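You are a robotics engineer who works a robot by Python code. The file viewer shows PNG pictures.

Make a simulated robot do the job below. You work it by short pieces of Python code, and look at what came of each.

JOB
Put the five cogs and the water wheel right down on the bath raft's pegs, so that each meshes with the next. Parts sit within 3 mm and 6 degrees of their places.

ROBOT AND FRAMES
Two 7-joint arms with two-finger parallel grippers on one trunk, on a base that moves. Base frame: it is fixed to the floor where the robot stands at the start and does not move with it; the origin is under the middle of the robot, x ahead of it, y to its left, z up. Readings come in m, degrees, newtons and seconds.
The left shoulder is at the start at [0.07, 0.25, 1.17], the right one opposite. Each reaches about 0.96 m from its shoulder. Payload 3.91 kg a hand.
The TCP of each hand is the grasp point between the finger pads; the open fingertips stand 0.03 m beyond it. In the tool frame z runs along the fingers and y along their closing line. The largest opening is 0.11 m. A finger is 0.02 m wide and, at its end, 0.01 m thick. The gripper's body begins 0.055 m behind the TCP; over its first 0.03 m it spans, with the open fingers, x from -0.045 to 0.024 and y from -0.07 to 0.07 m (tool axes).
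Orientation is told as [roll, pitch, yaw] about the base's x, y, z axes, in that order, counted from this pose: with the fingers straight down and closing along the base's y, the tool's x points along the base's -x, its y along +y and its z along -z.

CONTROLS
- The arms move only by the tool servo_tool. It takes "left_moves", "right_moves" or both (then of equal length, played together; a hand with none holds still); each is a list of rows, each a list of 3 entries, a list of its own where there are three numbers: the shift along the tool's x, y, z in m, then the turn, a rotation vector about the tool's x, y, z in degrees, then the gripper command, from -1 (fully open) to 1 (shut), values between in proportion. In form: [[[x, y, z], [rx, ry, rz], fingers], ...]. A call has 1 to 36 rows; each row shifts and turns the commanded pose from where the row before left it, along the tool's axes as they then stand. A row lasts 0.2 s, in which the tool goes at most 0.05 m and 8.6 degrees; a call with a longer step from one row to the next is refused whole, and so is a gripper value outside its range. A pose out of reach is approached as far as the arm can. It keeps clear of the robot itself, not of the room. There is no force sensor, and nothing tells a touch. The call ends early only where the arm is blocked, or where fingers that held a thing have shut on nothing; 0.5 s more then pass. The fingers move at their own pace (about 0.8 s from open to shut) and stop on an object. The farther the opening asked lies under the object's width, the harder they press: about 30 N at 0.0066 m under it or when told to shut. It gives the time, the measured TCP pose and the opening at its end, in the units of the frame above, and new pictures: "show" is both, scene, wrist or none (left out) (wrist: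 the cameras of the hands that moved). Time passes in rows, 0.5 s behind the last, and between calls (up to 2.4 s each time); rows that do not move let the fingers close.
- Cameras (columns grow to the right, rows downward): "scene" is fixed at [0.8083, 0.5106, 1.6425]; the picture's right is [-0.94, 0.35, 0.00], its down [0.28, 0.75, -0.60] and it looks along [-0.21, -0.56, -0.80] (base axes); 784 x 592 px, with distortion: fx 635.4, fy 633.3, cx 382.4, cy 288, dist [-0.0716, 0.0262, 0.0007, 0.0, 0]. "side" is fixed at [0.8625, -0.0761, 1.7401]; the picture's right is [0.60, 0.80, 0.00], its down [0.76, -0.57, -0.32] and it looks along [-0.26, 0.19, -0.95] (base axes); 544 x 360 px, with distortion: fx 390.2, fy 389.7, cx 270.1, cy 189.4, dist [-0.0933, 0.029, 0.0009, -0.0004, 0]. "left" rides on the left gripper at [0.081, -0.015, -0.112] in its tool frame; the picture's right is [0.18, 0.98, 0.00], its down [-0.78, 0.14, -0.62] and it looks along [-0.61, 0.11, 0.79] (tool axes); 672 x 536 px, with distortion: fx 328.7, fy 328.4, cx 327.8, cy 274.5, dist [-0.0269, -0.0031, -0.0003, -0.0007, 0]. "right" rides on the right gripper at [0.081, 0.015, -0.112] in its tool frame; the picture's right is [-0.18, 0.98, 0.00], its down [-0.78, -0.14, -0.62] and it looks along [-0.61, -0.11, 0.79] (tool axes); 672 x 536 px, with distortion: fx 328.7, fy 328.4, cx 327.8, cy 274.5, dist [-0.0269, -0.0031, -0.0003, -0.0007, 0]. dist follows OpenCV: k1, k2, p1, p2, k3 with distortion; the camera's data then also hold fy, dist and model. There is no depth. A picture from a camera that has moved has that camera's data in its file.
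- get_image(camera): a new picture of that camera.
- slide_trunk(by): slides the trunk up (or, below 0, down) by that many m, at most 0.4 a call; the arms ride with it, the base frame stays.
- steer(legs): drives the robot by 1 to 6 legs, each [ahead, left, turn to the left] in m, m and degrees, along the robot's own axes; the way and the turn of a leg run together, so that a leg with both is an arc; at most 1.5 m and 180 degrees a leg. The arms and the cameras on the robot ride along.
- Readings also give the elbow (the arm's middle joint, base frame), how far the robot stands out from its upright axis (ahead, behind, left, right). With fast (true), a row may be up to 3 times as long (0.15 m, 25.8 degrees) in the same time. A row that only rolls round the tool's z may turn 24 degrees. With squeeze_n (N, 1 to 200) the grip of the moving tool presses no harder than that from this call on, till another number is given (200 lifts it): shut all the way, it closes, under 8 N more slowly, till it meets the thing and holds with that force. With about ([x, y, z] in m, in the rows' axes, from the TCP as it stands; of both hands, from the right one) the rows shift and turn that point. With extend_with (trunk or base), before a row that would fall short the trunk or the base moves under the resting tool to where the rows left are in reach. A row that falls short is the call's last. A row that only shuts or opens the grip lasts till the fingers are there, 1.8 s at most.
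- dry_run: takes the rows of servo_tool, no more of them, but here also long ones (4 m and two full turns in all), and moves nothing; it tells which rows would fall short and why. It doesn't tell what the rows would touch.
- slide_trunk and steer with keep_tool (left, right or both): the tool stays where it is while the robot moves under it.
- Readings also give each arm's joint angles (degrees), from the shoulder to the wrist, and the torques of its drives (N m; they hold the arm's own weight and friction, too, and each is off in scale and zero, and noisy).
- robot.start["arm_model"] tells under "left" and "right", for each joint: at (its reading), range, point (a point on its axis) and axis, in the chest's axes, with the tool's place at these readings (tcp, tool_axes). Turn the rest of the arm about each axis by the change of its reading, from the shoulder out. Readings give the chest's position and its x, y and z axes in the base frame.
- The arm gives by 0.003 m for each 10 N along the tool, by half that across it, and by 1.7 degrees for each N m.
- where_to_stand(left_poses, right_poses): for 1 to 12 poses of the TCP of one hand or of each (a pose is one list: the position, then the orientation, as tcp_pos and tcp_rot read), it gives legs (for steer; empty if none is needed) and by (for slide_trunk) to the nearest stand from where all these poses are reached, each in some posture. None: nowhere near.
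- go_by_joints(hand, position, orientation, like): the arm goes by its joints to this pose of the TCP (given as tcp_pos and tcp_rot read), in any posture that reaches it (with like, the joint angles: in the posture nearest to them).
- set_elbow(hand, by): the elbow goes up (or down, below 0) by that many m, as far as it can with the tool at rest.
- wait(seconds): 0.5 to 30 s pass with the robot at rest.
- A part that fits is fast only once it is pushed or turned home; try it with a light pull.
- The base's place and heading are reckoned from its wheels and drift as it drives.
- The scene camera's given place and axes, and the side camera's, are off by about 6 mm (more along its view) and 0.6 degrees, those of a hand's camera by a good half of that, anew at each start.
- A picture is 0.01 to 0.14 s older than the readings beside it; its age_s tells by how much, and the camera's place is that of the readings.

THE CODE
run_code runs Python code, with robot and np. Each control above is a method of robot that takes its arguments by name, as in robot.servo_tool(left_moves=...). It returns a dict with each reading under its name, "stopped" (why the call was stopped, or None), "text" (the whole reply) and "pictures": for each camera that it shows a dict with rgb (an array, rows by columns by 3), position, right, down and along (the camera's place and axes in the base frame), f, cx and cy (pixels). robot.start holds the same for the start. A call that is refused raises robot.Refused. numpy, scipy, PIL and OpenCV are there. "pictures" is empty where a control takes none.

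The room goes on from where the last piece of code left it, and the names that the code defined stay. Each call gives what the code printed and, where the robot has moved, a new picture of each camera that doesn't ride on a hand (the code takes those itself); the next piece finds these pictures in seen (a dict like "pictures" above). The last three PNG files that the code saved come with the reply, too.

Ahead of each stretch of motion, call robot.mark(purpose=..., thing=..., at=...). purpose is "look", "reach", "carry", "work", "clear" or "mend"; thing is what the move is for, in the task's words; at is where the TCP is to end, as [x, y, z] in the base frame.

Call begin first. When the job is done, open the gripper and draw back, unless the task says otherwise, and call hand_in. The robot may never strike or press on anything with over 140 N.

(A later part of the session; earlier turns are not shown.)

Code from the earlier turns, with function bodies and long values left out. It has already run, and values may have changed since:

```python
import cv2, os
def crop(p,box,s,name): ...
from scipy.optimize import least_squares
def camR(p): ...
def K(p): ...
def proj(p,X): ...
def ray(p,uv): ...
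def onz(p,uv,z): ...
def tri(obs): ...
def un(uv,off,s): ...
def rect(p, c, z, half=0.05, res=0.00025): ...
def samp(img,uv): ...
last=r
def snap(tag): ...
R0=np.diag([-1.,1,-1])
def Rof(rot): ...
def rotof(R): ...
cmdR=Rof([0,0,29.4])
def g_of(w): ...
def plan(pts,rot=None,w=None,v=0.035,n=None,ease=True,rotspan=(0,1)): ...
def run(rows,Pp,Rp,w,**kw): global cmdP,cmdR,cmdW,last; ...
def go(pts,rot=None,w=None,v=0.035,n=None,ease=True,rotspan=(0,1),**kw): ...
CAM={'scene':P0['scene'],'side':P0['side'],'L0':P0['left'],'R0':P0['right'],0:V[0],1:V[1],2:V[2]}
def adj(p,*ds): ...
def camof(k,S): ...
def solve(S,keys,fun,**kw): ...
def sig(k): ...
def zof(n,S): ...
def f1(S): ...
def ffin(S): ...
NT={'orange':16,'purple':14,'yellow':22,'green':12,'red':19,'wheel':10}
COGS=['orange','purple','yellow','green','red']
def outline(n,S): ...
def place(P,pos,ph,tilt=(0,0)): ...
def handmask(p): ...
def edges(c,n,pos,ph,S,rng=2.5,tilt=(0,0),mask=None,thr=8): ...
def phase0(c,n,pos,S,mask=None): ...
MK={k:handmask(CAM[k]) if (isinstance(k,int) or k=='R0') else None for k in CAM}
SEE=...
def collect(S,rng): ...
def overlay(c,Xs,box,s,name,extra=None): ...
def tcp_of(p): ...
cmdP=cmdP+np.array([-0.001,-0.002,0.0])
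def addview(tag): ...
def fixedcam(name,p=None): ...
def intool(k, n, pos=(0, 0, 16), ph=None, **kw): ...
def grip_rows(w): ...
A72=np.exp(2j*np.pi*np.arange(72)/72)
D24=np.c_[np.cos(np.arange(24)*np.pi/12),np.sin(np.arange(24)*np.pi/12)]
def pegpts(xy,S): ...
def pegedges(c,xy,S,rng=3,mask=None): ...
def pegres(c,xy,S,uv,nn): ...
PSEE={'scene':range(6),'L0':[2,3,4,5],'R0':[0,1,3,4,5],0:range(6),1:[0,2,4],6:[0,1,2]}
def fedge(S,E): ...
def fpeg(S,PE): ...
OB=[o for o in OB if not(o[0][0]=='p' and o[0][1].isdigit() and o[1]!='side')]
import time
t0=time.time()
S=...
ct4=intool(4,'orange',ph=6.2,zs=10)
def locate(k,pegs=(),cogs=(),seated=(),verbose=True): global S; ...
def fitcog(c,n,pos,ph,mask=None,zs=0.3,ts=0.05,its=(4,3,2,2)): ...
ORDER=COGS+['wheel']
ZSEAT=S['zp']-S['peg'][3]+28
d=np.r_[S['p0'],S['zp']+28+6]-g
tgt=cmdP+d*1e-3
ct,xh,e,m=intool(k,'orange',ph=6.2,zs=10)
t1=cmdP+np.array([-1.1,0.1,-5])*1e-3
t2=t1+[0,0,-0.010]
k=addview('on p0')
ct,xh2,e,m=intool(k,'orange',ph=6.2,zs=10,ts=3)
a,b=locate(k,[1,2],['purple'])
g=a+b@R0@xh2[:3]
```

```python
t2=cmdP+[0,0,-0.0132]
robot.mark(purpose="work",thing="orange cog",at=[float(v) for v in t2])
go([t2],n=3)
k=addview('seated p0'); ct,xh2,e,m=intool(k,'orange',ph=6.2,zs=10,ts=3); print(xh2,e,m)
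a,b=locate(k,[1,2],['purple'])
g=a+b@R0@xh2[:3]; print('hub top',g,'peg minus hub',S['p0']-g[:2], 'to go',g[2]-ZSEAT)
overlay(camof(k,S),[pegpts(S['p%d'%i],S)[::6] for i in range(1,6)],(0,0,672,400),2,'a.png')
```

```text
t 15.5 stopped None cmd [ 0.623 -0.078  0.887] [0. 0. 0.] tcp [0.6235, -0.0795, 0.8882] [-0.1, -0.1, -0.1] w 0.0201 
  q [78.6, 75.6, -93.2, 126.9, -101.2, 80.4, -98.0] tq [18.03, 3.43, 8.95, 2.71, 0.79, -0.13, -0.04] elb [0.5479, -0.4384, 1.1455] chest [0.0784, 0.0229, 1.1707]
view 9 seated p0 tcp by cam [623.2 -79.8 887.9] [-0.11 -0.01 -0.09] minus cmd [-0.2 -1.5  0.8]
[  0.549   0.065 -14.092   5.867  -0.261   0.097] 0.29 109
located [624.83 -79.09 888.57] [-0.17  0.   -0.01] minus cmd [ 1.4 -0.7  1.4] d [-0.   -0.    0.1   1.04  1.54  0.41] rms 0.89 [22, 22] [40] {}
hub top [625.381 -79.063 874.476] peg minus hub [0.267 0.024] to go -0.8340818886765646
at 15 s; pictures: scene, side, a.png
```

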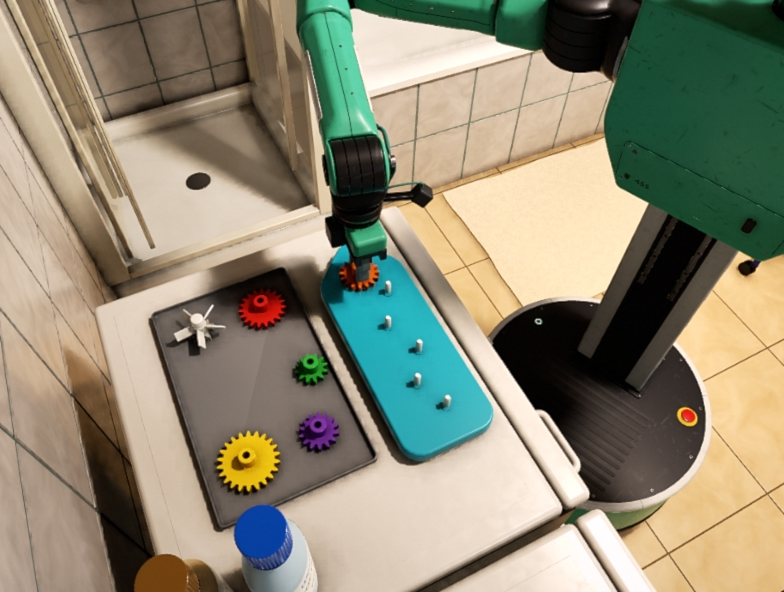

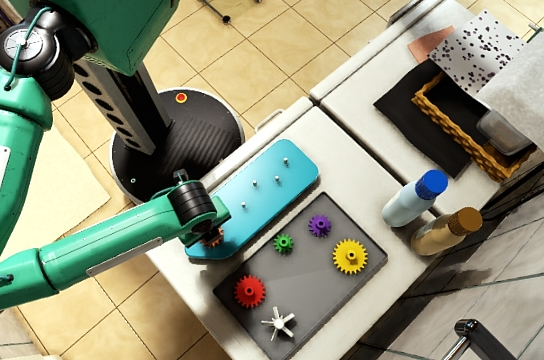

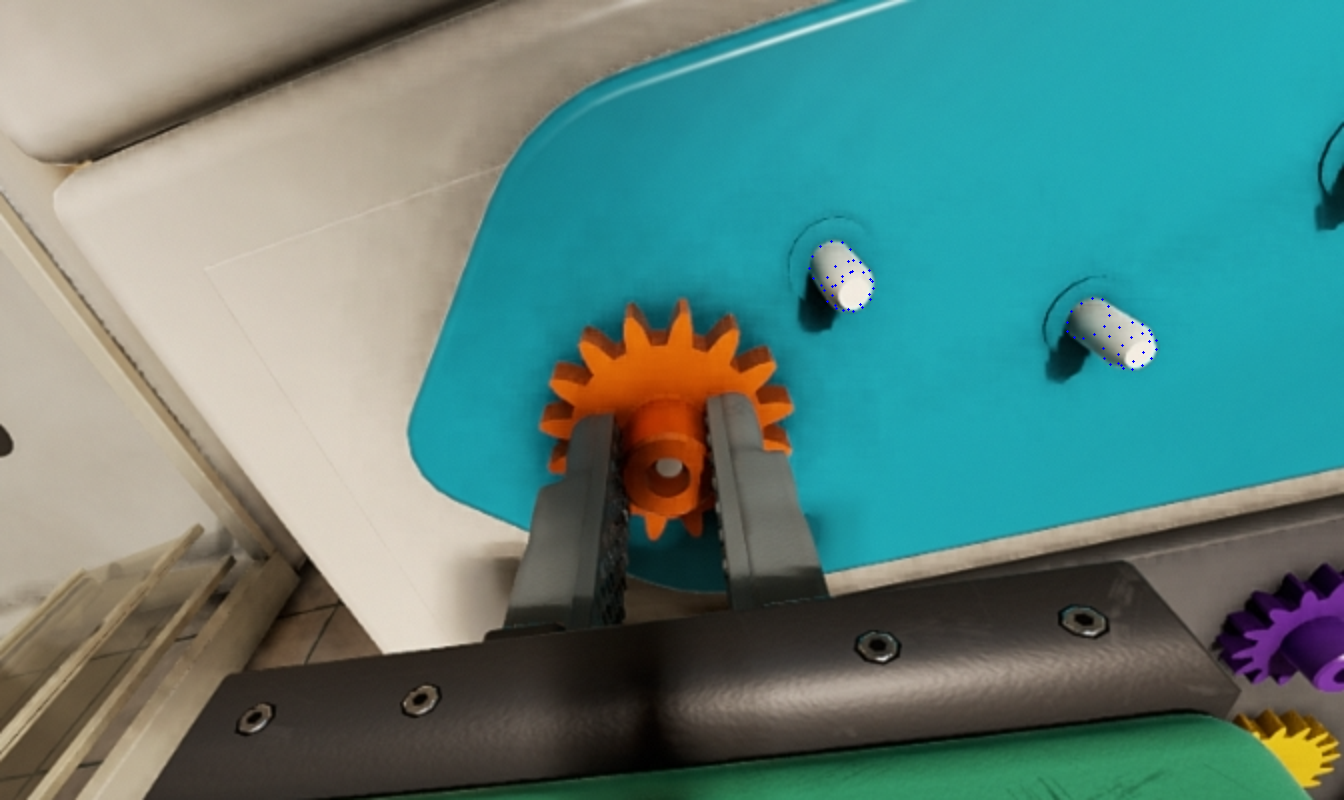

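```python
robot.mark(purpose="clear",thing="orange cog",at=[float(cmdP[0]),float(cmdP[1]),0.925])
run(grip_rows(0.038),cmdP,cmdR,0.038)
k=addview('released p0'); ct,xh2,e,m=intool(k,'orange',ph=6.0,zs=10,ts=3); print(xh2,e,m)
a,b=locate(k,[1,2],[]); g=a+b@R0@xh2[:3]; print('hub top',g,'peg minus hub',S['p0']-g[:2], 'to go',g[2]-ZSEAT)
S['sphorange']=xh2[3]+rotof(b)[2]
def check_tray(n):
    x=fitcog(fixedcam('scene'),n,np.r_[S[n],S['zh']],S['ph'+n],its=(2,2)); print('scene',n,x,S[n])
    assert x[2]>60 and np.linalg.norm(x[0][:2]-S[n])<1.5
check_tray('purple')
T=np.r_[S['purple']*1e-3+[-0.0003,0.0008],0.8655]
robot.mark(purpose="reach",thing="purple cog",at=T.tolist())
P=cmdP.copy()
go([(P[0],P[1],0.915),(P[0]+0.02,P[1]+0.03,0.937),(T[0]-0.02,T[1]-0.03,0.925),(T[0],T[1],0.893),T],v=0.032)
k=addview('at purple'); ct,x,e,m=intool(k,'purple',pos=(0,0,15),ph=S['phpurple'],zs=10); print(x,e,m)
overlay(ct,[place(outline('purple',S)[0],x[:3],x[3],x[4:])],(0,0,672,400),2,'a.png')
```

```text
t 16.0 stopped None cmd [ 0.623 -0.078  0.887] [0. 0. 0.] tcp [0.6234, -0.079, 0.8882] [-0.1, 0.0, -0.1] w 0.0383 
  q [78.6, 75.5, -93.2, 126.9, -101.1, 80.4, -98.0] tq [20.54, 2.72, 9.98, 0.71, 0.62, -0.1, 0.14] elb [0.5479, -0.4384, 1.1455] chest [0.0783, 0.0229, 1.1707]
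view 10 released p0 tcp by cam [623.6 -79.1 888.1] [-0.13 -0.02 -0.11] minus cmd [ 0.2 -0.7  0.9]
[  0.697  -0.611 -14.169   5.859   0.156  -0.002] 0.28 120
located [624.7  -78.59 888.58] [-0.17 -0.03 -0.01] minus cmd [ 1.27 -0.21  1.41] d [ 0.01 -0.03  0.1   0.62  1.05  0.2 ] rms 1.16 [22, 23] [] {}
hub top [625.404 -79.244 874.41 ] peg minus hub [0.244 0.206] to go -0.8996968782528256
scene purple (array([759.224, 140.76 , 851.314,  -1.04 ,   0.003,  -0.003]), 0.31, 162) [759.049 140.661]
t 19.3 stopped None cmd [0.759 0.141 0.866] [0. 0. 0.] tcp [0.7589, 0.141, 0.8664] [-0.2, 0.1, 0.0] w 0.0383 
  q [80.4, 39.1, -91.8, 86.1, -97.2, 81.7, -102.8] tq [36.55, 2.48, 12.24, 0.41, 0.37, -0.22, 0.01] elb [0.6533, -0.2127, 1.1166] chest [0.0806, 0.0243, 1.1698]
view 11 at purple tcp by cam [758.8 141.4 865.7] [-0.2  -0.03  0.02] minus cmd [ 0.  -0.   0.2]
[  1.003  -0.53  -15.094  -0.989   0.005   0.003] 0.24 91
at 19 s; pictures: scene, side, a.png
```

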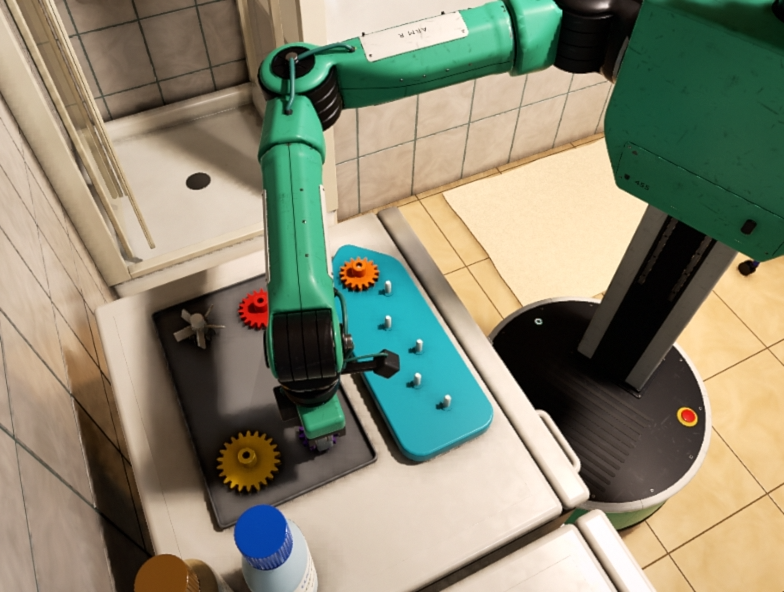

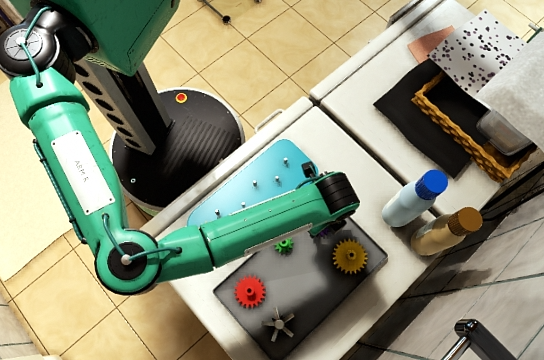

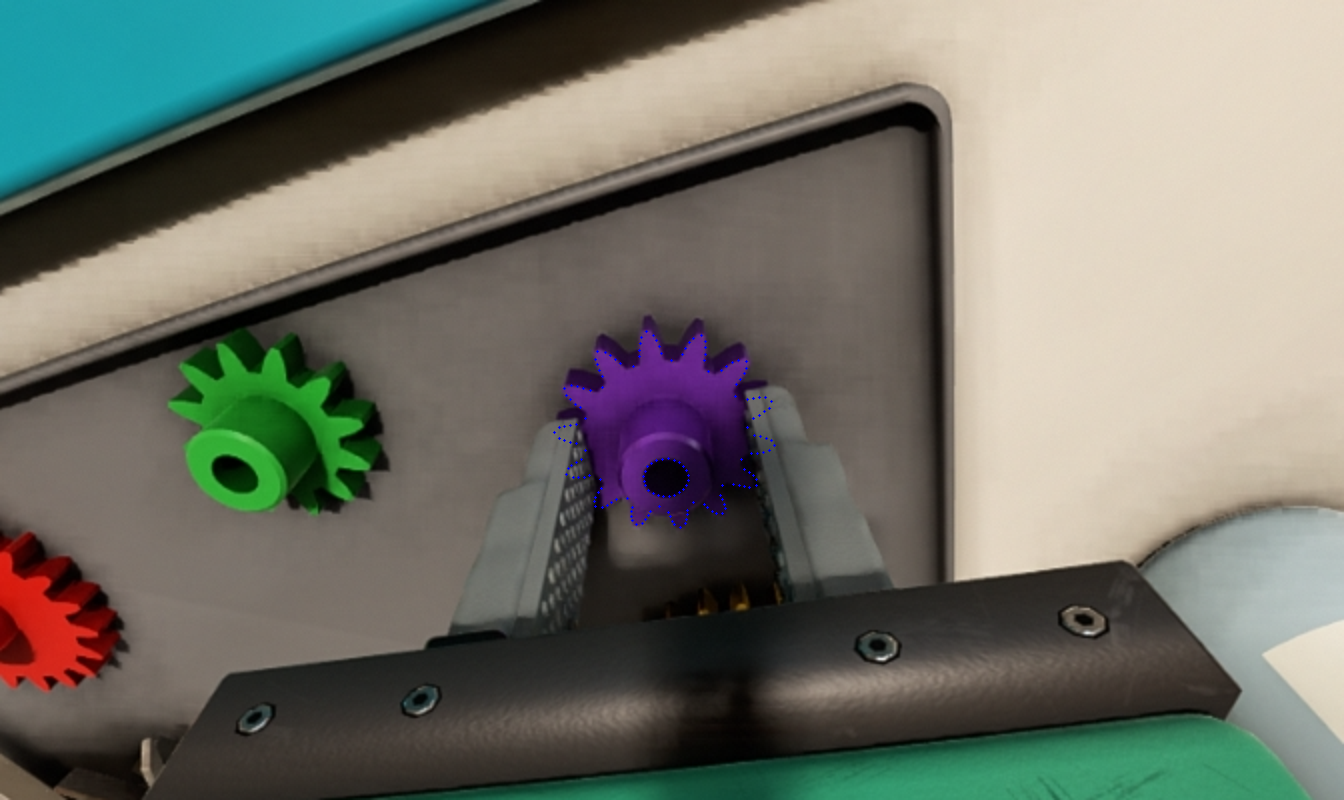

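```python
ZSEAT=874.4
def meshphase(j):
    a,b=ORDER[j-1],ORDER[j]; d=S['p%d'%j]-S['p%d'%(j-1)]; al=np.degrees(np.arctan2(d[1],d[0]))
    u0=(S['sph'+a]-al)*NT[a]/360
    return al+180+(0.5-u0)*360/NT[b]
def wrap(x,n): p=360/NT[n]; return (x+p/2)%p-p/2
print('scene orange',fitcog(fixedcam('scene'),'orange',np.r_[S['p0'],ZSEAT],S['sphorange'],its=(2,2)),S['p0'],S['sphorange'])
def grip(n):
    run(grip_rows(0),cmdP,cmdR,0.0)
    k=addview(n+' gripped'); ct,xh,e,m=intool(k,n,pos=(0.5,0,14.6),ph=S['ph'+n]-rotof(cmdR)[2],zs=10); print(xh,e,m)
    assert 0.015<last['right_gripper_width']<0.026
    return xh
def hover_target(j,xh,off=(1.0,-0.5,1.0)):
    n=ORDER[j]; yaw=wrap(meshphase(j)-xh[3],n); R=Rof([0,0,yaw])
    return (np.r_[S['p%d'%j],S['zp']+28+7]-R@R0@xh[:3]-off)*1e-3,yaw
def inspect(j,xh,pegs,cogs,seated,tag,ts=0.05):
    n=ORDER[j]
    k=addview(tag); ct,x,e,m=intool(k,n,pos=(xh[0],xh[1],-xh[2]),ph=xh[3],zs=10,ts=ts); print('in hand',x,e,m)
    a,b=locate(k,pegs,cogs,seated)
    g=a+b@R0@x[:3]; d=S['p%d'%j]-g[:2]; dph=wrap(meshphase(j)-x[3]-rotof(b)[2],n)
    print('hub top',g,'peg minus hub',d,'to go',round(g[2]-ZSEAT,2),'phase off',round(dph,2))
    overlay(camof(k,S),[pegpts(S['p%d'%i],S)[::6] for i in range(j+1,6)]+[place(outline(q,S)[0],np.r_[S['p%d'%ORDER.index(q)],ZSEAT],S['sph'+q]) for q in seated]+[place(outline(n,S)[0],g,x[3]+rotof(b)[2])],(0,0,672,400),2,'a.png')
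    return x,d,g[2]-ZSEAT,dph,x[3]+rotof(b)[2]
xh=grip('purple'); T,yaw=hover_target(1,xh); print(T,yaw)
robot.mark(purpose="carry",thing="purple cog",at=[float(T[0]),float(T[1]),0.888])
P=cmdP.copy()
go([(P[0]-0.002,P[1]-0.002,0.90),(P[0]-0.05,P[1]-0.055,0.94),T+[0.02,0.02,0.018],T],rot=[0,0,yaw],rotspan=(0.15,0.95))
res=inspect(1,xh,[2,3,4],[],['orange'],'over p1')
```

```text
scene orange (array([625.522, -78.737, 874.414,   5.892,   0.   ,  -0.006]), 0.29, 175) [625.648 -79.038] 5.85328129476157
t 19.8 stopped None cmd [0.759 0.141 0.866] [0. 0. 0.] tcp [0.7587, 0.1406, 0.8668] [-0.2, 0.1, 0.0] w 0.0208 
  q [80.4, 39.1, -91.8, 86.2, -97.2, 81.7, -102.8] tq [36.53, 2.35, 12.8, 0.98, 0.52, -0.21, 0.04] elb [0.6514, -0.2124, 1.1138] chest [0.0805, 0.0242, 1.1698]
view 12 purple gripped tcp by cam [758.6 141.1 866.1] [-0.24  0.    0.03] minus cmd [-0.1 -0.4  0.6]
[  1.132  -0.101 -15.344  -1.108   0.004  -0.004] 0.23 74
[ 0.591 -0.036  0.917] -2.926487122175285
t 22.4 stopped None cmd [ 0.592 -0.036  0.917] [ 0.   0.  -2.9] tcp [0.5909, -0.0359, 0.9194] [0.0, 0.2, -3.0] w 0.0208 
  q [81.4, 69.9, -91.0, 131.2, -98.1, 85.0, -86.0] tq [21.88, 2.13, 11.06, -0.07, 0.57, -0.13, -0.03] elb [0.5775, -0.4104, 1.1431] chest [0.0801, 0.0241, 1.1686]
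view 13 over p1 tcp by cam [590.6 -37.7 918.7] [ 0.03  0.31 -2.86] minus cmd [-0.8 -1.5  1.9]
in hand [  1.034  -0.016 -15.103  -0.989  -0.003  -0.   ] 0.31 70
located [591.39 -37.65 919.23] [ 0.12  0.26 -2.68] minus cmd [-0.11 -1.4   2.33] d [ 0.04 -0.19  0.08 -0.19  0.75  0.04] rms 0.88 [21, 23, 20] [63] {'sphorange': np.float64(6.23)}
hub top [592.352 -37.674 904.122] peg minus hub [1.268 0.772] to go 29.72 phase off -0.79
at 22 s; pictures: scene, side, a.png
```

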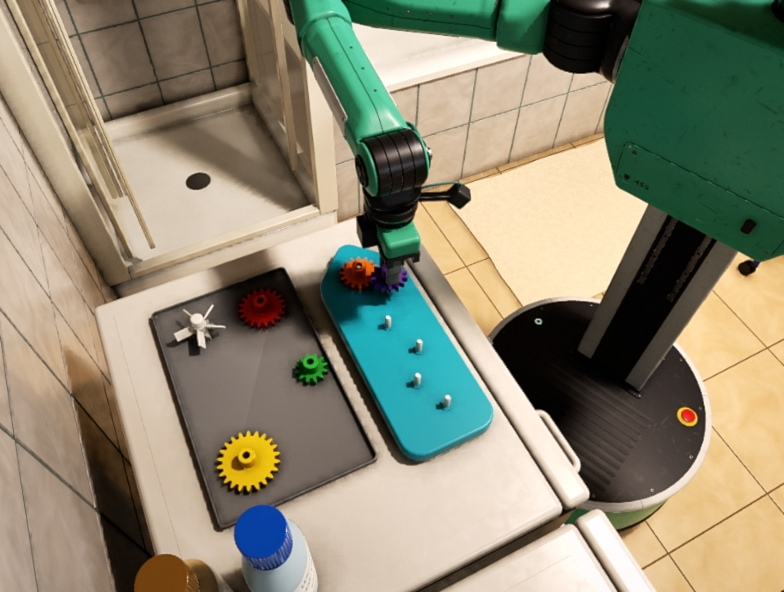

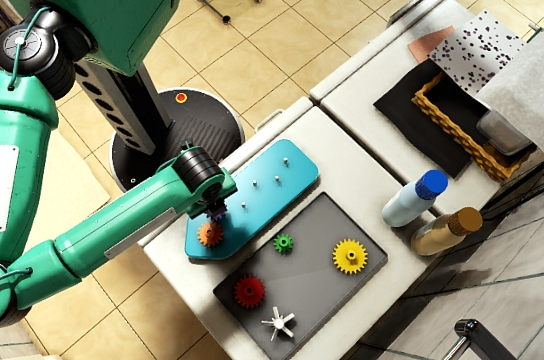

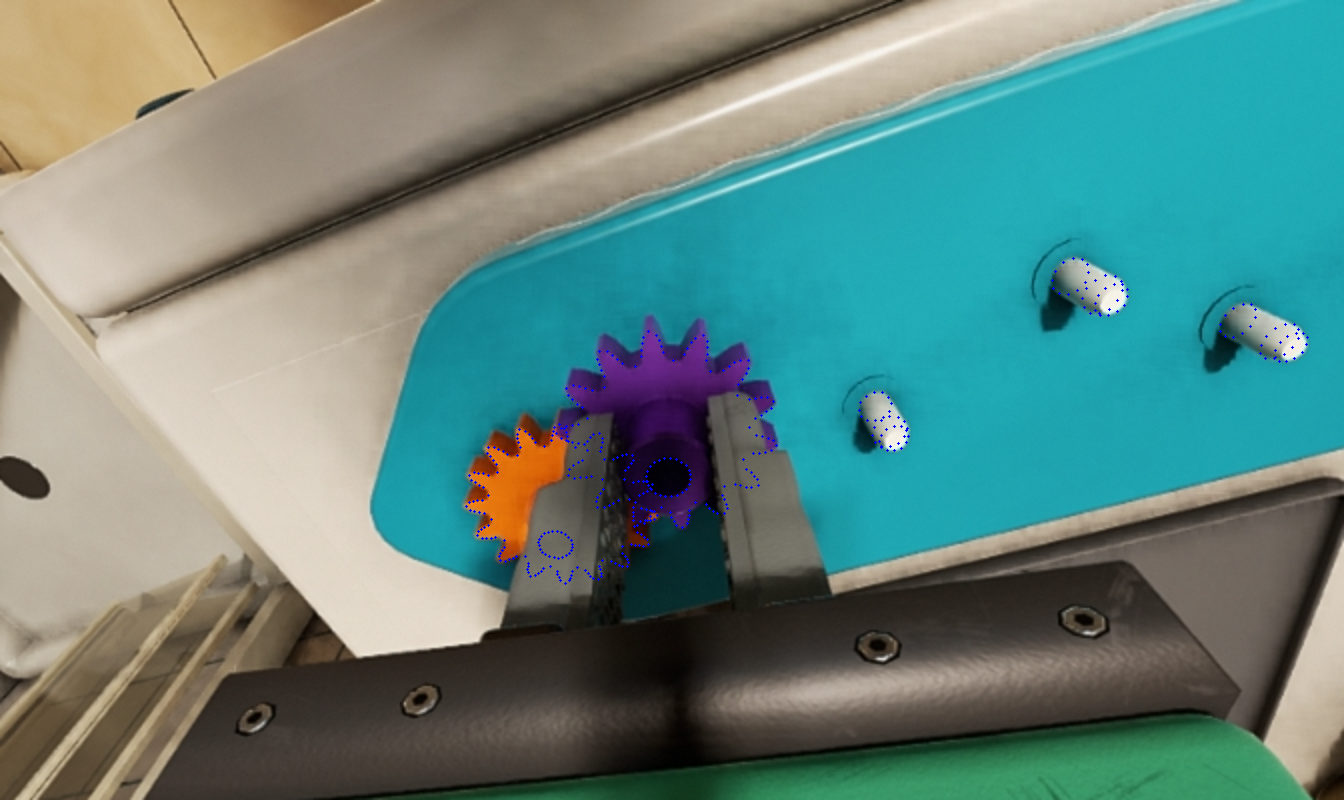

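```python
PSEE.update({7:[1,2,3],8:[1,2],10:[1,2],13:[2,3,4]}); SEE[7]=['purple']; SEE[11]=['green','purple','red']
def fullBA(its=(3,2)):
    global S
    for rng in its:
        E=collect(S,rng); PE=[(k,j,*pegedges(camof(k,S),S['p%d'%j],S,rng,MK[k])) for k in PSEE for j in PSEE[k]]
        keys=[k for k in S if not(isinstance(k,tuple) and k[1] not in SEE and k[1] not in PSEE) and not(isinstance(k,str) and k.startswith('sph'))]
        S,r=solve(S,keys,lambda S:np.r_[f1(S),ffin(S),fedge(S,E),fpeg(S,PE)],loss='soft_l1',max_nfev=8)
        print(np.sqrt(np.mean(r.fun**2)),len(r.fun),np.sqrt(np.mean(fpeg(S,PE)**2)))
fullBA()
for k,v in S.items(): print(k,np.round(v,2))
print([np.linalg.norm(S['p%d'%i]-S['p%d'%(i+1)]).round(2) for i in range(5)])
for k in (8,9,10):
    x=intool(k,'orange',ph=6.0,zs=10)[1]; a,b=locate(k,[1,2]); g=a+b@R0@x[:3]; print(x,g,S['p0']-g[:2])
ZSEAT=g[2]
x=intool(13,'purple',ph=-1,zs=10)[1]; a,b=locate(13,[2,3,4],[],['orange']); g=a+b@R0@x[:3]; print(x,g,S['p1']-g[:2],g[2]-ZSEAT)
```

```text
0.49950839509011263 6643 1.1007186428760076
0.40449410091238996 6634 0.8070824776204676
he [ 0.08  0.01  0.21 -2.4   3.77  3.82]
zp 868.04
zh 850.69
zw 861.26
('v', 'scene') [ 0.1  -0.16  0.19  0.24 -1.34 15.4 ]
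('v', 'side') [-0.23  0.09 -0.39 -3.56  5.68  0.32]
('v', 'L0') [-0.27  0.32 -0.55 -5.78 -3.25 -2.19]
('v', 'R0') [ 0.28  0.03 -0.37 -5.07 -3.85  0.09]
('v', 0) [ 0.08 -0.02  0.07  0.64 -0.11  0.15]
('v', 1) [-0.07 -0.02  0.01  0.03  0.91 -0.05]
('v', 2) [-0.02 -0.01 -0.07  0.19  0.14 -0.29]
p0 [625.52 -79.3 ]
p1 [593.42 -37.1 ]
p2 [615.81  22.21]
p3 [588.29  75.52]
p4 [611.09 125.2 ]
p5 [586.02 169.9 ]
red [782.25 -82.89]
green [741.25  44.78]
purple [759.25 140.77]
orange [871.41  35.86]
yellow [858.75 150.05]
wheel [878.07 -74.17]
fin [ 9.48  0.79 29.88]
tooth [3.49 2.79 4.29 2.6  2.03 0.88]
hub 18.1
hole 5.05
phorange 7.36
phpurple -0.97
phyellow -5.19
phgreen -1.77
phred -8.0
('v', 3) [ 0.02 -0.03 -0.02 -0.13 -1.19  0.46]
('v', 4) [-0.03  0.12 -0.01 -0.14 -0.92  0.61]
('v', 5) [ 0.  0. -0.  0. -0. -0.]
('v', 6) [-0.    0.07 -0.04 -0.7   0.32  0.27]
peg [ 4.85  3.25  4.38 21.81]
pb -0.17
gb 0.35
('v', 7) [-0.01  0.01  0.01  0.03  0.04 -1.58]
('v', 8) [ 0.01 -0.   -0.    0.39  0.05  0.24]
('v', 9) [-0.   -0.    0.1   1.04  1.54  0.41]
('v', 10) [ 0.02 -0.02  0.05  0.16  0.52  0.09]
sphorange 6.23
('v', 11) [-0.02 -0.03 -0.   -0.19 -0.35 -0.09]
('v', 12) [0. 0. 0. 0. 0. 0.]
('v', 13) [ 0.02 -0.01  0.01 -0.17  0.35 -0.54]
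[np.float64(53.02), np.float64(63.39), np.float64(60.0), np.float64(54.66), np.float64(51.24)]
located [624.27 -79.39 900.85] [-0.09 -0.06 -0.03] minus cmd [ 32.78 -43.15 -16.05] d [ 0.01 -0.01  0.    0.38  0.06  0.25] rms 0.64 [21, 21] [] {}
[  0.706  -0.041 -14.417   6.035  -0.009   0.002] [624.995 -79.457 886.431] [0.524 0.157]
located [624.24 -79.54 888.42] [-0.13 -0.04 -0.07] minus cmd [ 32.75 -43.3  -28.48] d [ 0.02 -0.01  0.02  0.48  0.99  0.23] rms 0.9 [22, 23] [] {}
[  0.636  -0.02  -14.265   5.909  -0.01    0.003] [624.889 -79.591 874.151] [0.629 0.291]
located [624.15 -79.   888.35] [-0.14 -0.04 -0.06] minus cmd [ 32.66 -42.75 -28.55] d [ 0.02 -0.02  0.05  0.15  0.52  0.09] rms 0.75 [22, 22] [] {}
[  0.799  -0.58  -14.33    5.825   0.007  -0.001] [624.964 -79.614 874.021] [0.555 0.314]
located [590.96 -37.71 918.99] [ 0.07  0.28 -2.75] minus cmd [-0.53 -1.46  2.1 ] d [ 0.03 -0.09  0.06 -0.12  0.31 -0.01] rms 0.65 [21, 22, 20] [62] {'sphorange': np.float64(5.98)}
[  1.16   -0.028 -15.319  -0.995  -0.002  -0.   ] [592.048 -37.77  903.669] [1.372 0.675] 29.6479599584369
at 22 s; pictures: none, as the robot has not moved
```

```python
ZSEAT=874.1
def insert(j,xh,d,togo,dph,pegs,cogs,seated):
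    n=ORDER[j]; yaw=rotof(cmdR)[2]+dph
    t1=cmdP+np.r_[d,-4]*1e-3; t2=cmdP+np.r_[d,-(togo-16)]*1e-3
    go([t1,t2],rot=[0,0,yaw],n=4,ease=False,rotspan=(0,0.5))
    x,d2,togo2,dph2,ph=inspect(j,xh,pegs,cogs,seated,'on p%d'%j,ts=2)
    assert abs(x[2]-xh[2])<1 and togo2<17.5 and np.linalg.norm(d2)<1.6 and abs(dph2)<1.8 and np.abs(x[4:]).max()<2.5
    t3=cmdP+[0,0,-(togo2+1.2)*1e-3]
    robot.mark(purpose="work",thing=n+" cog",at=[float(v) for v in t3])
    go([t3],n=4)
    return inspect(j,xh,pegs,cogs,seated,'seated p%d'%j,ts=2)
res=insert(1,x,np.array([1.1,0.6]),29.6,-0.4,[2,3,4],[],['orange'])
```

```text
t 23.6 stopped None cmd [ 0.593 -0.036  0.903] [ 0.   0.  -3.3] tcp [0.593, -0.036, 0.9033] [-0.3, -0.1, -3.4] w 0.0208 
  q [79.9, 69.2, -91.9, 130.4, -100.4, 84.0, -85.2] tq [21.82, 3.08, 10.6, 0.92, 0.27, -0.67, -0.02] elb [0.5766, -0.407, 1.1396] chest [0.08, 0.024, 1.1686]
view 14 on p1 tcp by cam [592.4 -35.8 904. ] [-0.28  0.02 -3.29] minus cmd [-0.1 -0.1  0.7]
in hand [  1.179  -0.093 -15.452  -1.003   0.124  -0.049] 0.26 79
located [592.63 -36.27 904.1 ] [-0.33 -0.02 -3.22] minus cmd [ 0.03 -0.63  0.81] d [ 0.04 -0.    0.08 -0.44  0.22  0.06] rms 0.8 [19, 23, 12] [63] {'sphorange': np.float64(5.93)}
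hub top [593.801 -36.524 888.653] peg minus hub [-0.38  -0.571] to go 14.55 phase off 0.13
t 24.9 stopped None cmd [ 0.593 -0.036  0.887] [ 0.   0.  -3.3] tcp [0.593, -0.0368, 0.8895] [-0.2, -0.1, -3.4] w 0.0208 
  q [80.4, 68.9, -94.9, 129.9, -102.0, 81.8, -85.1] tq [20.25, 1.85, 9.33, 1.93, 0.55, -0.26, -0.02] elb [0.5792, -0.4034, 1.14] chest [0.0797, 0.0232, 1.1665]
view 15 seated p1 tcp by cam [592.7 -37.  889.4] [-0.26 -0.15 -3.35] minus cmd [ 0.2 -1.4  1.8]
in hand [  1.039  -0.023 -15.252  -0.911   0.054  -0.41 ] 0.26 79
located [592.85 -36.58 889.25] [-0.21 -0.16 -3.25] minus cmd [ 0.25 -0.94  1.71] d [ 0.   -0.1   0.04  0.24 -0.1   0.09] rms 0.57 [18, 21, 7] [67] {'sphorange': np.float64(5.94)}
hub top [593.923 -36.719 874.006] peg minus hub [-0.502 -0.376] to go -0.09 phase off 0.07
at 25 s; pictures: scene, side, a.png
```

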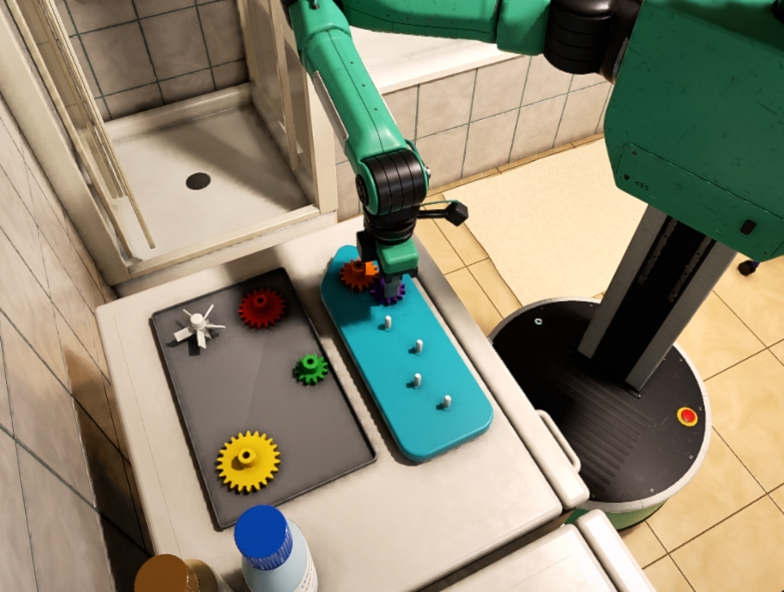

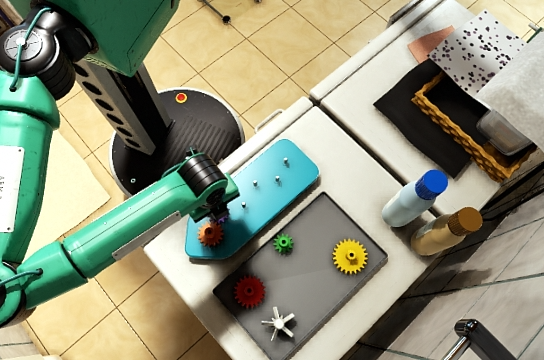

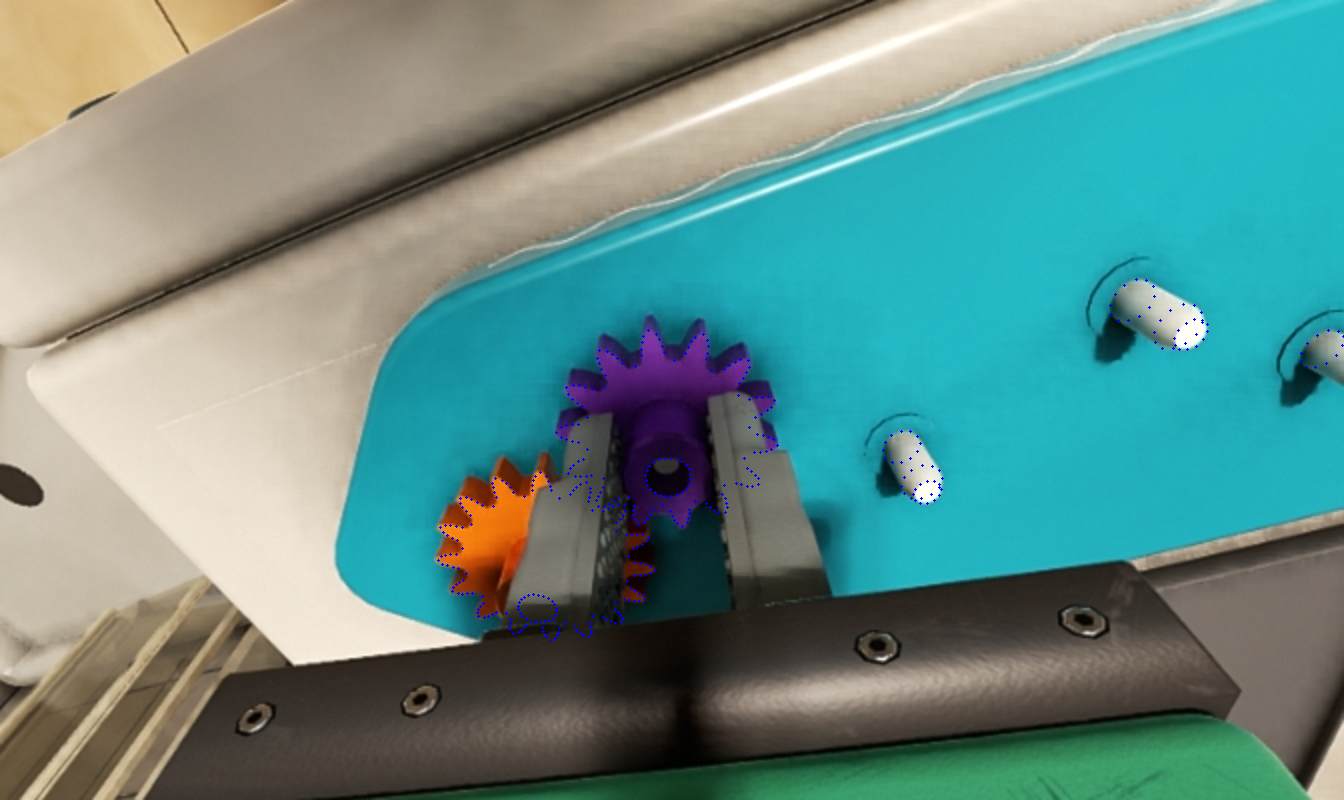

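```python
def release(n,ph):
    S['sph'+n]=ph
    robot.mark(purpose="clear",thing=n+" cog",at=[float(cmdP[0]),float(cmdP[1]),0.925])
    run(grip_rows(0.038),cmdP,cmdR,0.038)
def reach(n,yaw=0.):
    T=np.r_[S[n]*1e-3+[0.0003,0.0005],0.865]
    robot.mark(purpose="reach",thing=n+" cog",at=T.tolist())
    P=cmdP.copy(); u=(T-P)[:2]; u/=np.linalg.norm(u)
    go([(P[0],P[1],0.915),(*(P[:2]+0.035*u),0.935),(*(T[:2]-0.035*u),0.922),(T[0],T[1],0.893),T],rot=[0,0,yaw],v=0.032,rotspan=(0.2,0.8))
    k=addview('at '+n); ct,x,e,m=intool(k,n,pos=(0,0,15),ph=S['ph'+n]-yaw,zs=10); print(x,e,m)
    overlay(ct,[place(outline(n,S)[0],x[:3],x[3],x[4:])],(0,0,672,400),2,'a.png')
    return x,e,m
check_tray('yellow')
release('purple',res[4])
x,e,m=reach('yellow')
```

```text
scene yellow (array([858.643, 149.977, 850.679,  -5.338,   0.001,  -0.011]), 0.26, 244) [858.746 150.053]
t 25.4 stopped None cmd [ 0.593 -0.036  0.887] [ 0.   0.  -3.3] tcp [0.593, -0.0372, 0.8876] [-0.3, -0.1, -3.4] w 0.038 
  q [80.3, 68.9, -95.0, 130.0, -102.0, 81.7, -85.0] tq [20.87, 3.29, 9.05, 1.96, 0.46, -0.24, -0.02] elb [0.5792, -0.4034, 1.14] chest [0.08, 0.0233, 1.1664]
t 29.2 stopped None cmd [0.859 0.151 0.865] [0. 0. 0.] tcp [0.8591, 0.1522, 0.8666] [-0.1, -0.1, -0.3] w 0.038 
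  q [80.4, 31.3, -89.5, 61.7, -95.3, 81.9, -119.7] tq [41.56, 1.62, 10.58, 1.41, 0.43, -0.09, 0.06] elb [0.6581, -0.1589, 1.1124] chest [0.0806, 0.0227, 1.1701]
view 16 at yellow tcp by cam [860.3 152.1 865.3] [ 0.01 -0.06 -0.04] minus cmd [1.3 1.5 0.3]
[ -1.038  -1.547 -14.724  -5.104   0.008   0.014] 0.21 173
at 29 s; pictures: scene, side, a.png
```

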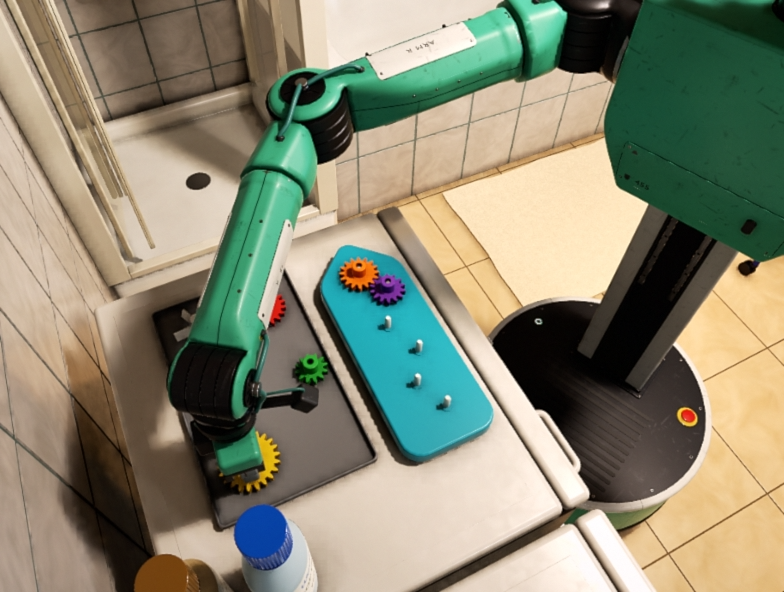

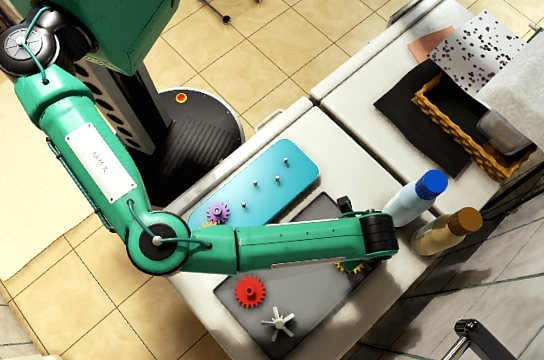

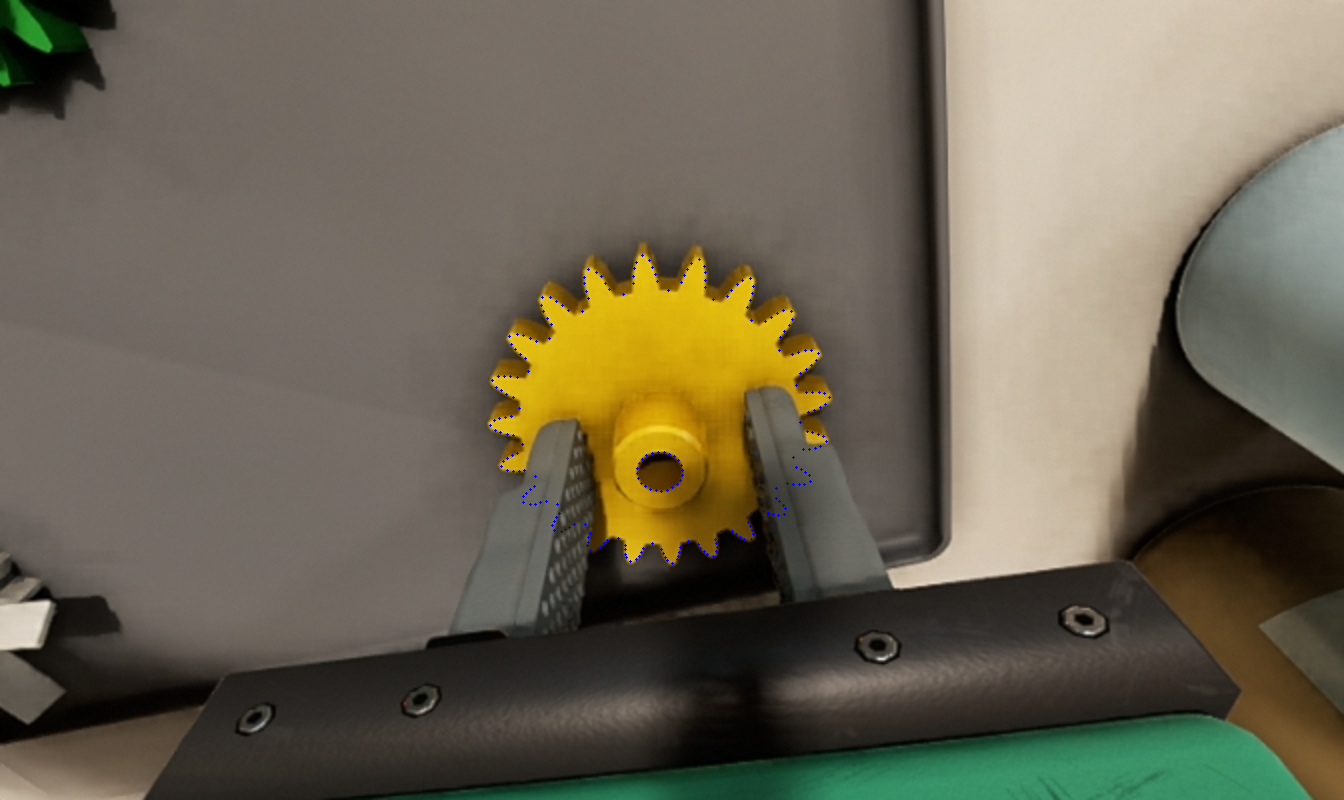

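```python
def scene_seated(ns):
    cs=fixedcam('scene')
    for n in ns:
        j=ORDER.index(n); print('scene',n,fitcog(cs,n,np.r_[S['p%d'%j],ZSEAT],S['sph'+n],its=(2,2)),S['p%d'%j],round(S['sph'+n],2))
scene_seated(['orange','purple'])
def carry(j,xh,off=(0.3,-0.8,1.5)):
    T,yaw=hover_target(j,xh,off); print(T,yaw)
    robot.mark(purpose="carry",thing=ORDER[j]+" cog",at=[float(T[0]),float(T[1]),0.888])
    P=cmdP.copy(); u=(T-P)[:2]; u/=np.linalg.norm(u)
    go([(*(P[:2]+0.003*u),0.90),(*(P[:2]+0.065*u),0.938),T+np.r_[-0.028*u,0.018],T],rot=[0,0,yaw],rotspan=(0.15,0.95))
xh=grip('yellow'); carry(2,xh)
res=inspect(2,xh,[3,4,5],[],['orange','purple'],'over p2')
```

```text
scene orange (array([625.841, -78.024, 874.11 ,   5.759,  -0.003,  -0.006]), 0.32, 177) [625.519 -79.299] 5.94
scene purple (array([594.84 , -35.022, 874.089,  -4.638,  -0.004,  -0.004]), 0.34, 139) [593.421 -37.095] -4.17
t 29.8 stopped None cmd [0.859 0.151 0.865] [0. 0. 0.] tcp [0.8595, 0.1521, 0.8668] [-0.2, -0.1, -0.3] w 0.021 
  q [80.4, 31.3, -89.5, 61.6, -95.3, 82.0, -119.7] tq [40.25, 1.53, 10.66, 0.02, 0.47, -0.26, -0.02] elb [0.6581, -0.1589, 1.1124] chest [0.0806, 0.0227, 1.17]
view 17 yellow gripped tcp by cam [860.8 152.  865.4] [-0.02 -0.04 -0.05] minus cmd [1.7 1.4 0.4]
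[ -1.408  -0.037 -14.827  -5.126   0.002   0.012] 0.24 170
[0.617 0.023 0.916] -1.5295350294229788
t 32.7 stopped None cmd [0.617 0.023 0.916] [ 0.   0.  -1.5] tcp [0.6183, 0.023, 0.9176] [0.0, 0.1, -1.8] w 0.021 
  q [83.6, 59.8, -92.1, 122.9, -96.9, 85.3, -85.4] tq [26.74, 2.35, 11.3, 0.17, 0.54, -0.04, -0.06] elb [0.6153, -0.351, 1.1432] chest [0.0798, 0.0237, 1.1675]
view 18 over p2 tcp by cam [618.1  23.7 917.8] [ 0.03  0.18 -1.67] minus cmd [1.2 0.7 1.5]
in hand [ -1.289  -0.078 -15.106  -5.142  -0.001   0.012] 0.29 165
located [618.08  22.21 918.23] [ 0.05  0.16 -1.56] minus cmd [ 1.16 -0.8   1.87] d [ 0.02 -0.08  0.07 -1.66  0.45 -0.12] rms 0.6 [22, 22, 22] [164, 140] {'sphorange': np.float64(6.18), 'sphpurple': np.float64(-4.46)}
hub top [616.747  22.18  903.126] peg minus hub [-0.934  0.025] to go 29.03 phase off 0.24
at 33 s; pictures: scene, side, a.png
```

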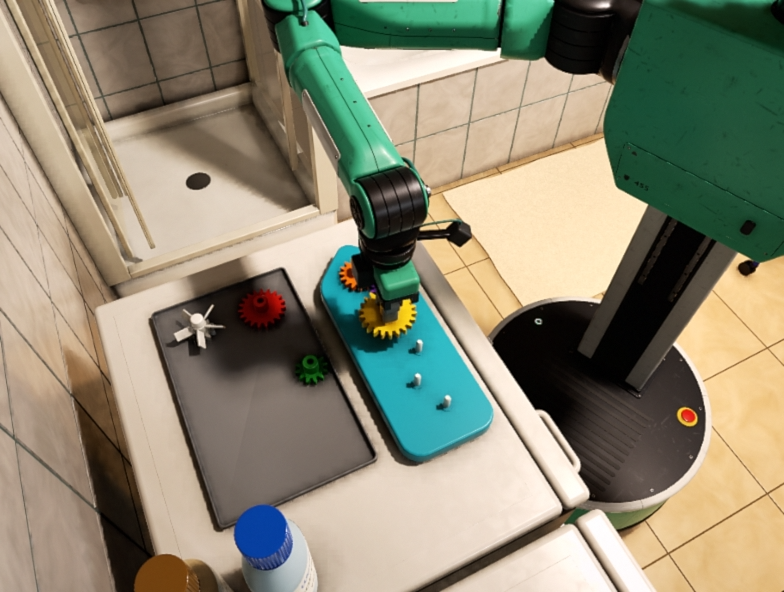

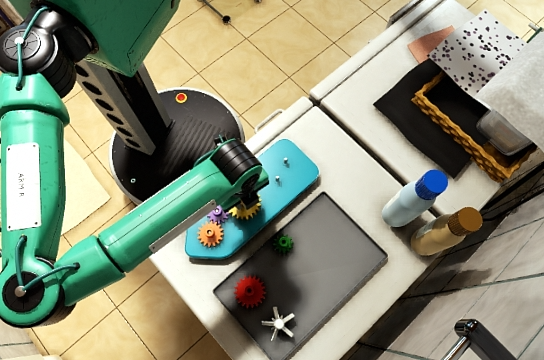

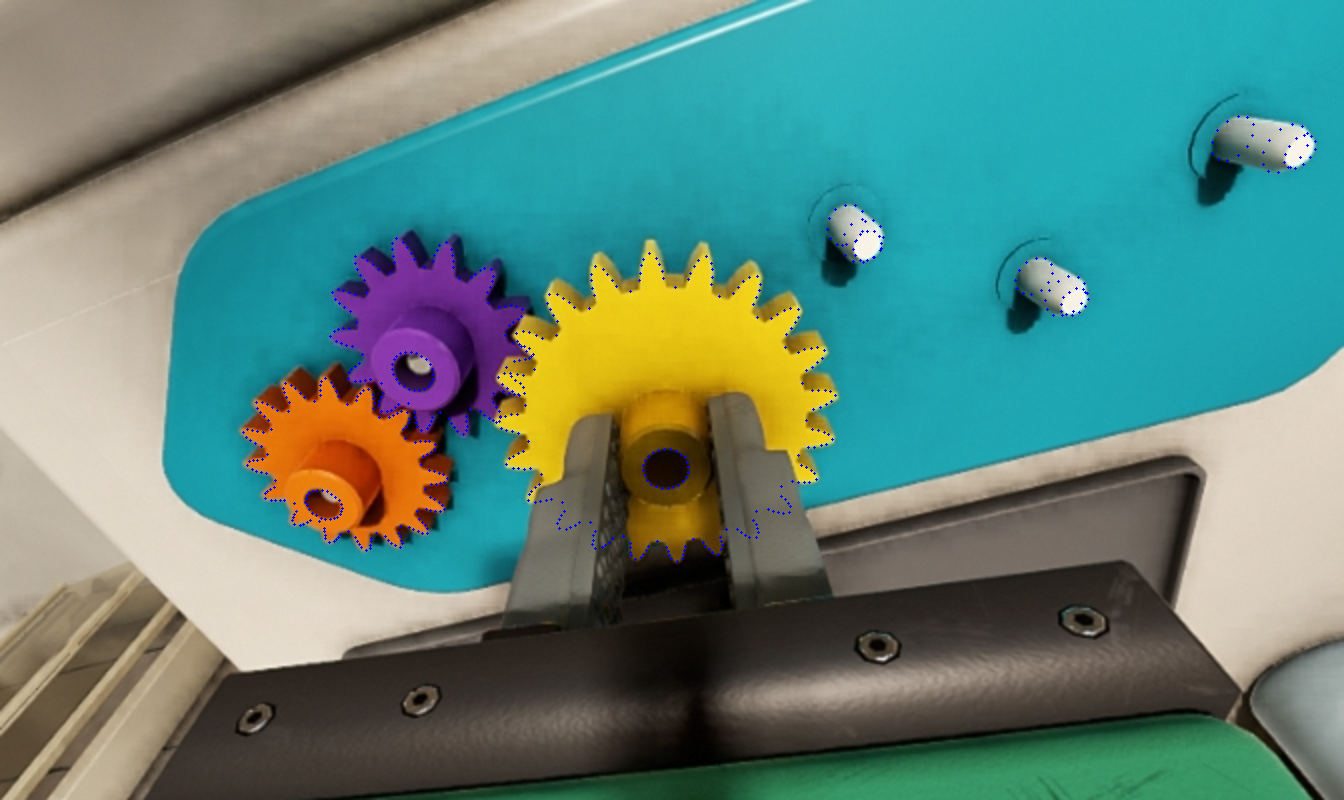

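```python
res=insert(2,res[0],np.array([-0.9,-0.2]),res[2],0.1,[3,4,5],[],['orange','purple'])
```

```text
t 33.9 stopped None cmd [0.616 0.023 0.903] [ 0.   0.  -1.4] tcp [0.6163, 0.0228, 0.9056] [0.0, 0.0, -1.8] w 0.021 
  q [82.3, 59.7, -92.7, 122.9, -98.6, 84.1, -85.1] tq [24.65, 1.78, 10.37, 2.74, 0.88, -0.19, 0.05] elb [0.6159, -0.3459, 1.1383] chest [0.0801, 0.0238, 1.1675]
view 19 on p2 tcp by cam [617.3  22.  904.3] [ 0.06  0.05 -1.59] minus cmd [ 1.2 -0.8  1. ]
in hand [ -1.408  -0.021 -14.815  -5.141  -0.061   0.233] 0.26 168
located [616.79  21.74 905.19] [ 0.09  0.05 -1.57] minus cmd [ 0.77 -1.06  1.86] d [-0.   -0.03 -0.01 -0.4   0.23 -0.95] rms 0.53 [22, 22, 11] [157, 138] {'sphorange': np.float64(6.3), 'sphpurple': np.float64(-4.26)}
hub top [615.367  21.782 890.381] peg minus hub [0.447 0.423] to go 16.28 phase off 0.11
t 34.9 stopped None cmd [0.616 0.023 0.886] [ 0.   0.  -1.4] tcp [0.6163, 0.022, 0.8892] [0.0, 0.0, -1.8] w 0.021 
  q [80.6, 59.5, -93.4, 122.3, -100.5, 82.7, -85.2] tq [21.9, 1.7, 8.34, 1.11, 0.75, -0.14, -0.01] elb [0.6118, -0.3476, 1.1306] chest [0.0795, 0.0237, 1.1676]
view 20 seated p2 tcp by cam [616.1  21.8 888.1] [ 0.03 -0.04 -1.56] minus cmd [ 0.1 -1.   2.3]
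in hand [ -1.461  -0.029 -14.707  -5.183  -0.089   0.148] 0.26 171
located [616.89  21.67 888.89] [ 0.06 -0.06 -1.56] minus cmd [ 0.87 -1.14  3.04] d [ 0.02 -0.02 -0.02 -0.08  1.02 -0.11] rms 0.56 [22, 21, 10] [155, 142] {'sphorange': np.float64(6.25), 'sphpurple': np.float64(-4.58)}
hub top [615.445  21.694 874.184] peg minus hub [0.368 0.511] to go 0.08 phase off 0.35
at 35 s; pictures: scene, side, a.png
```

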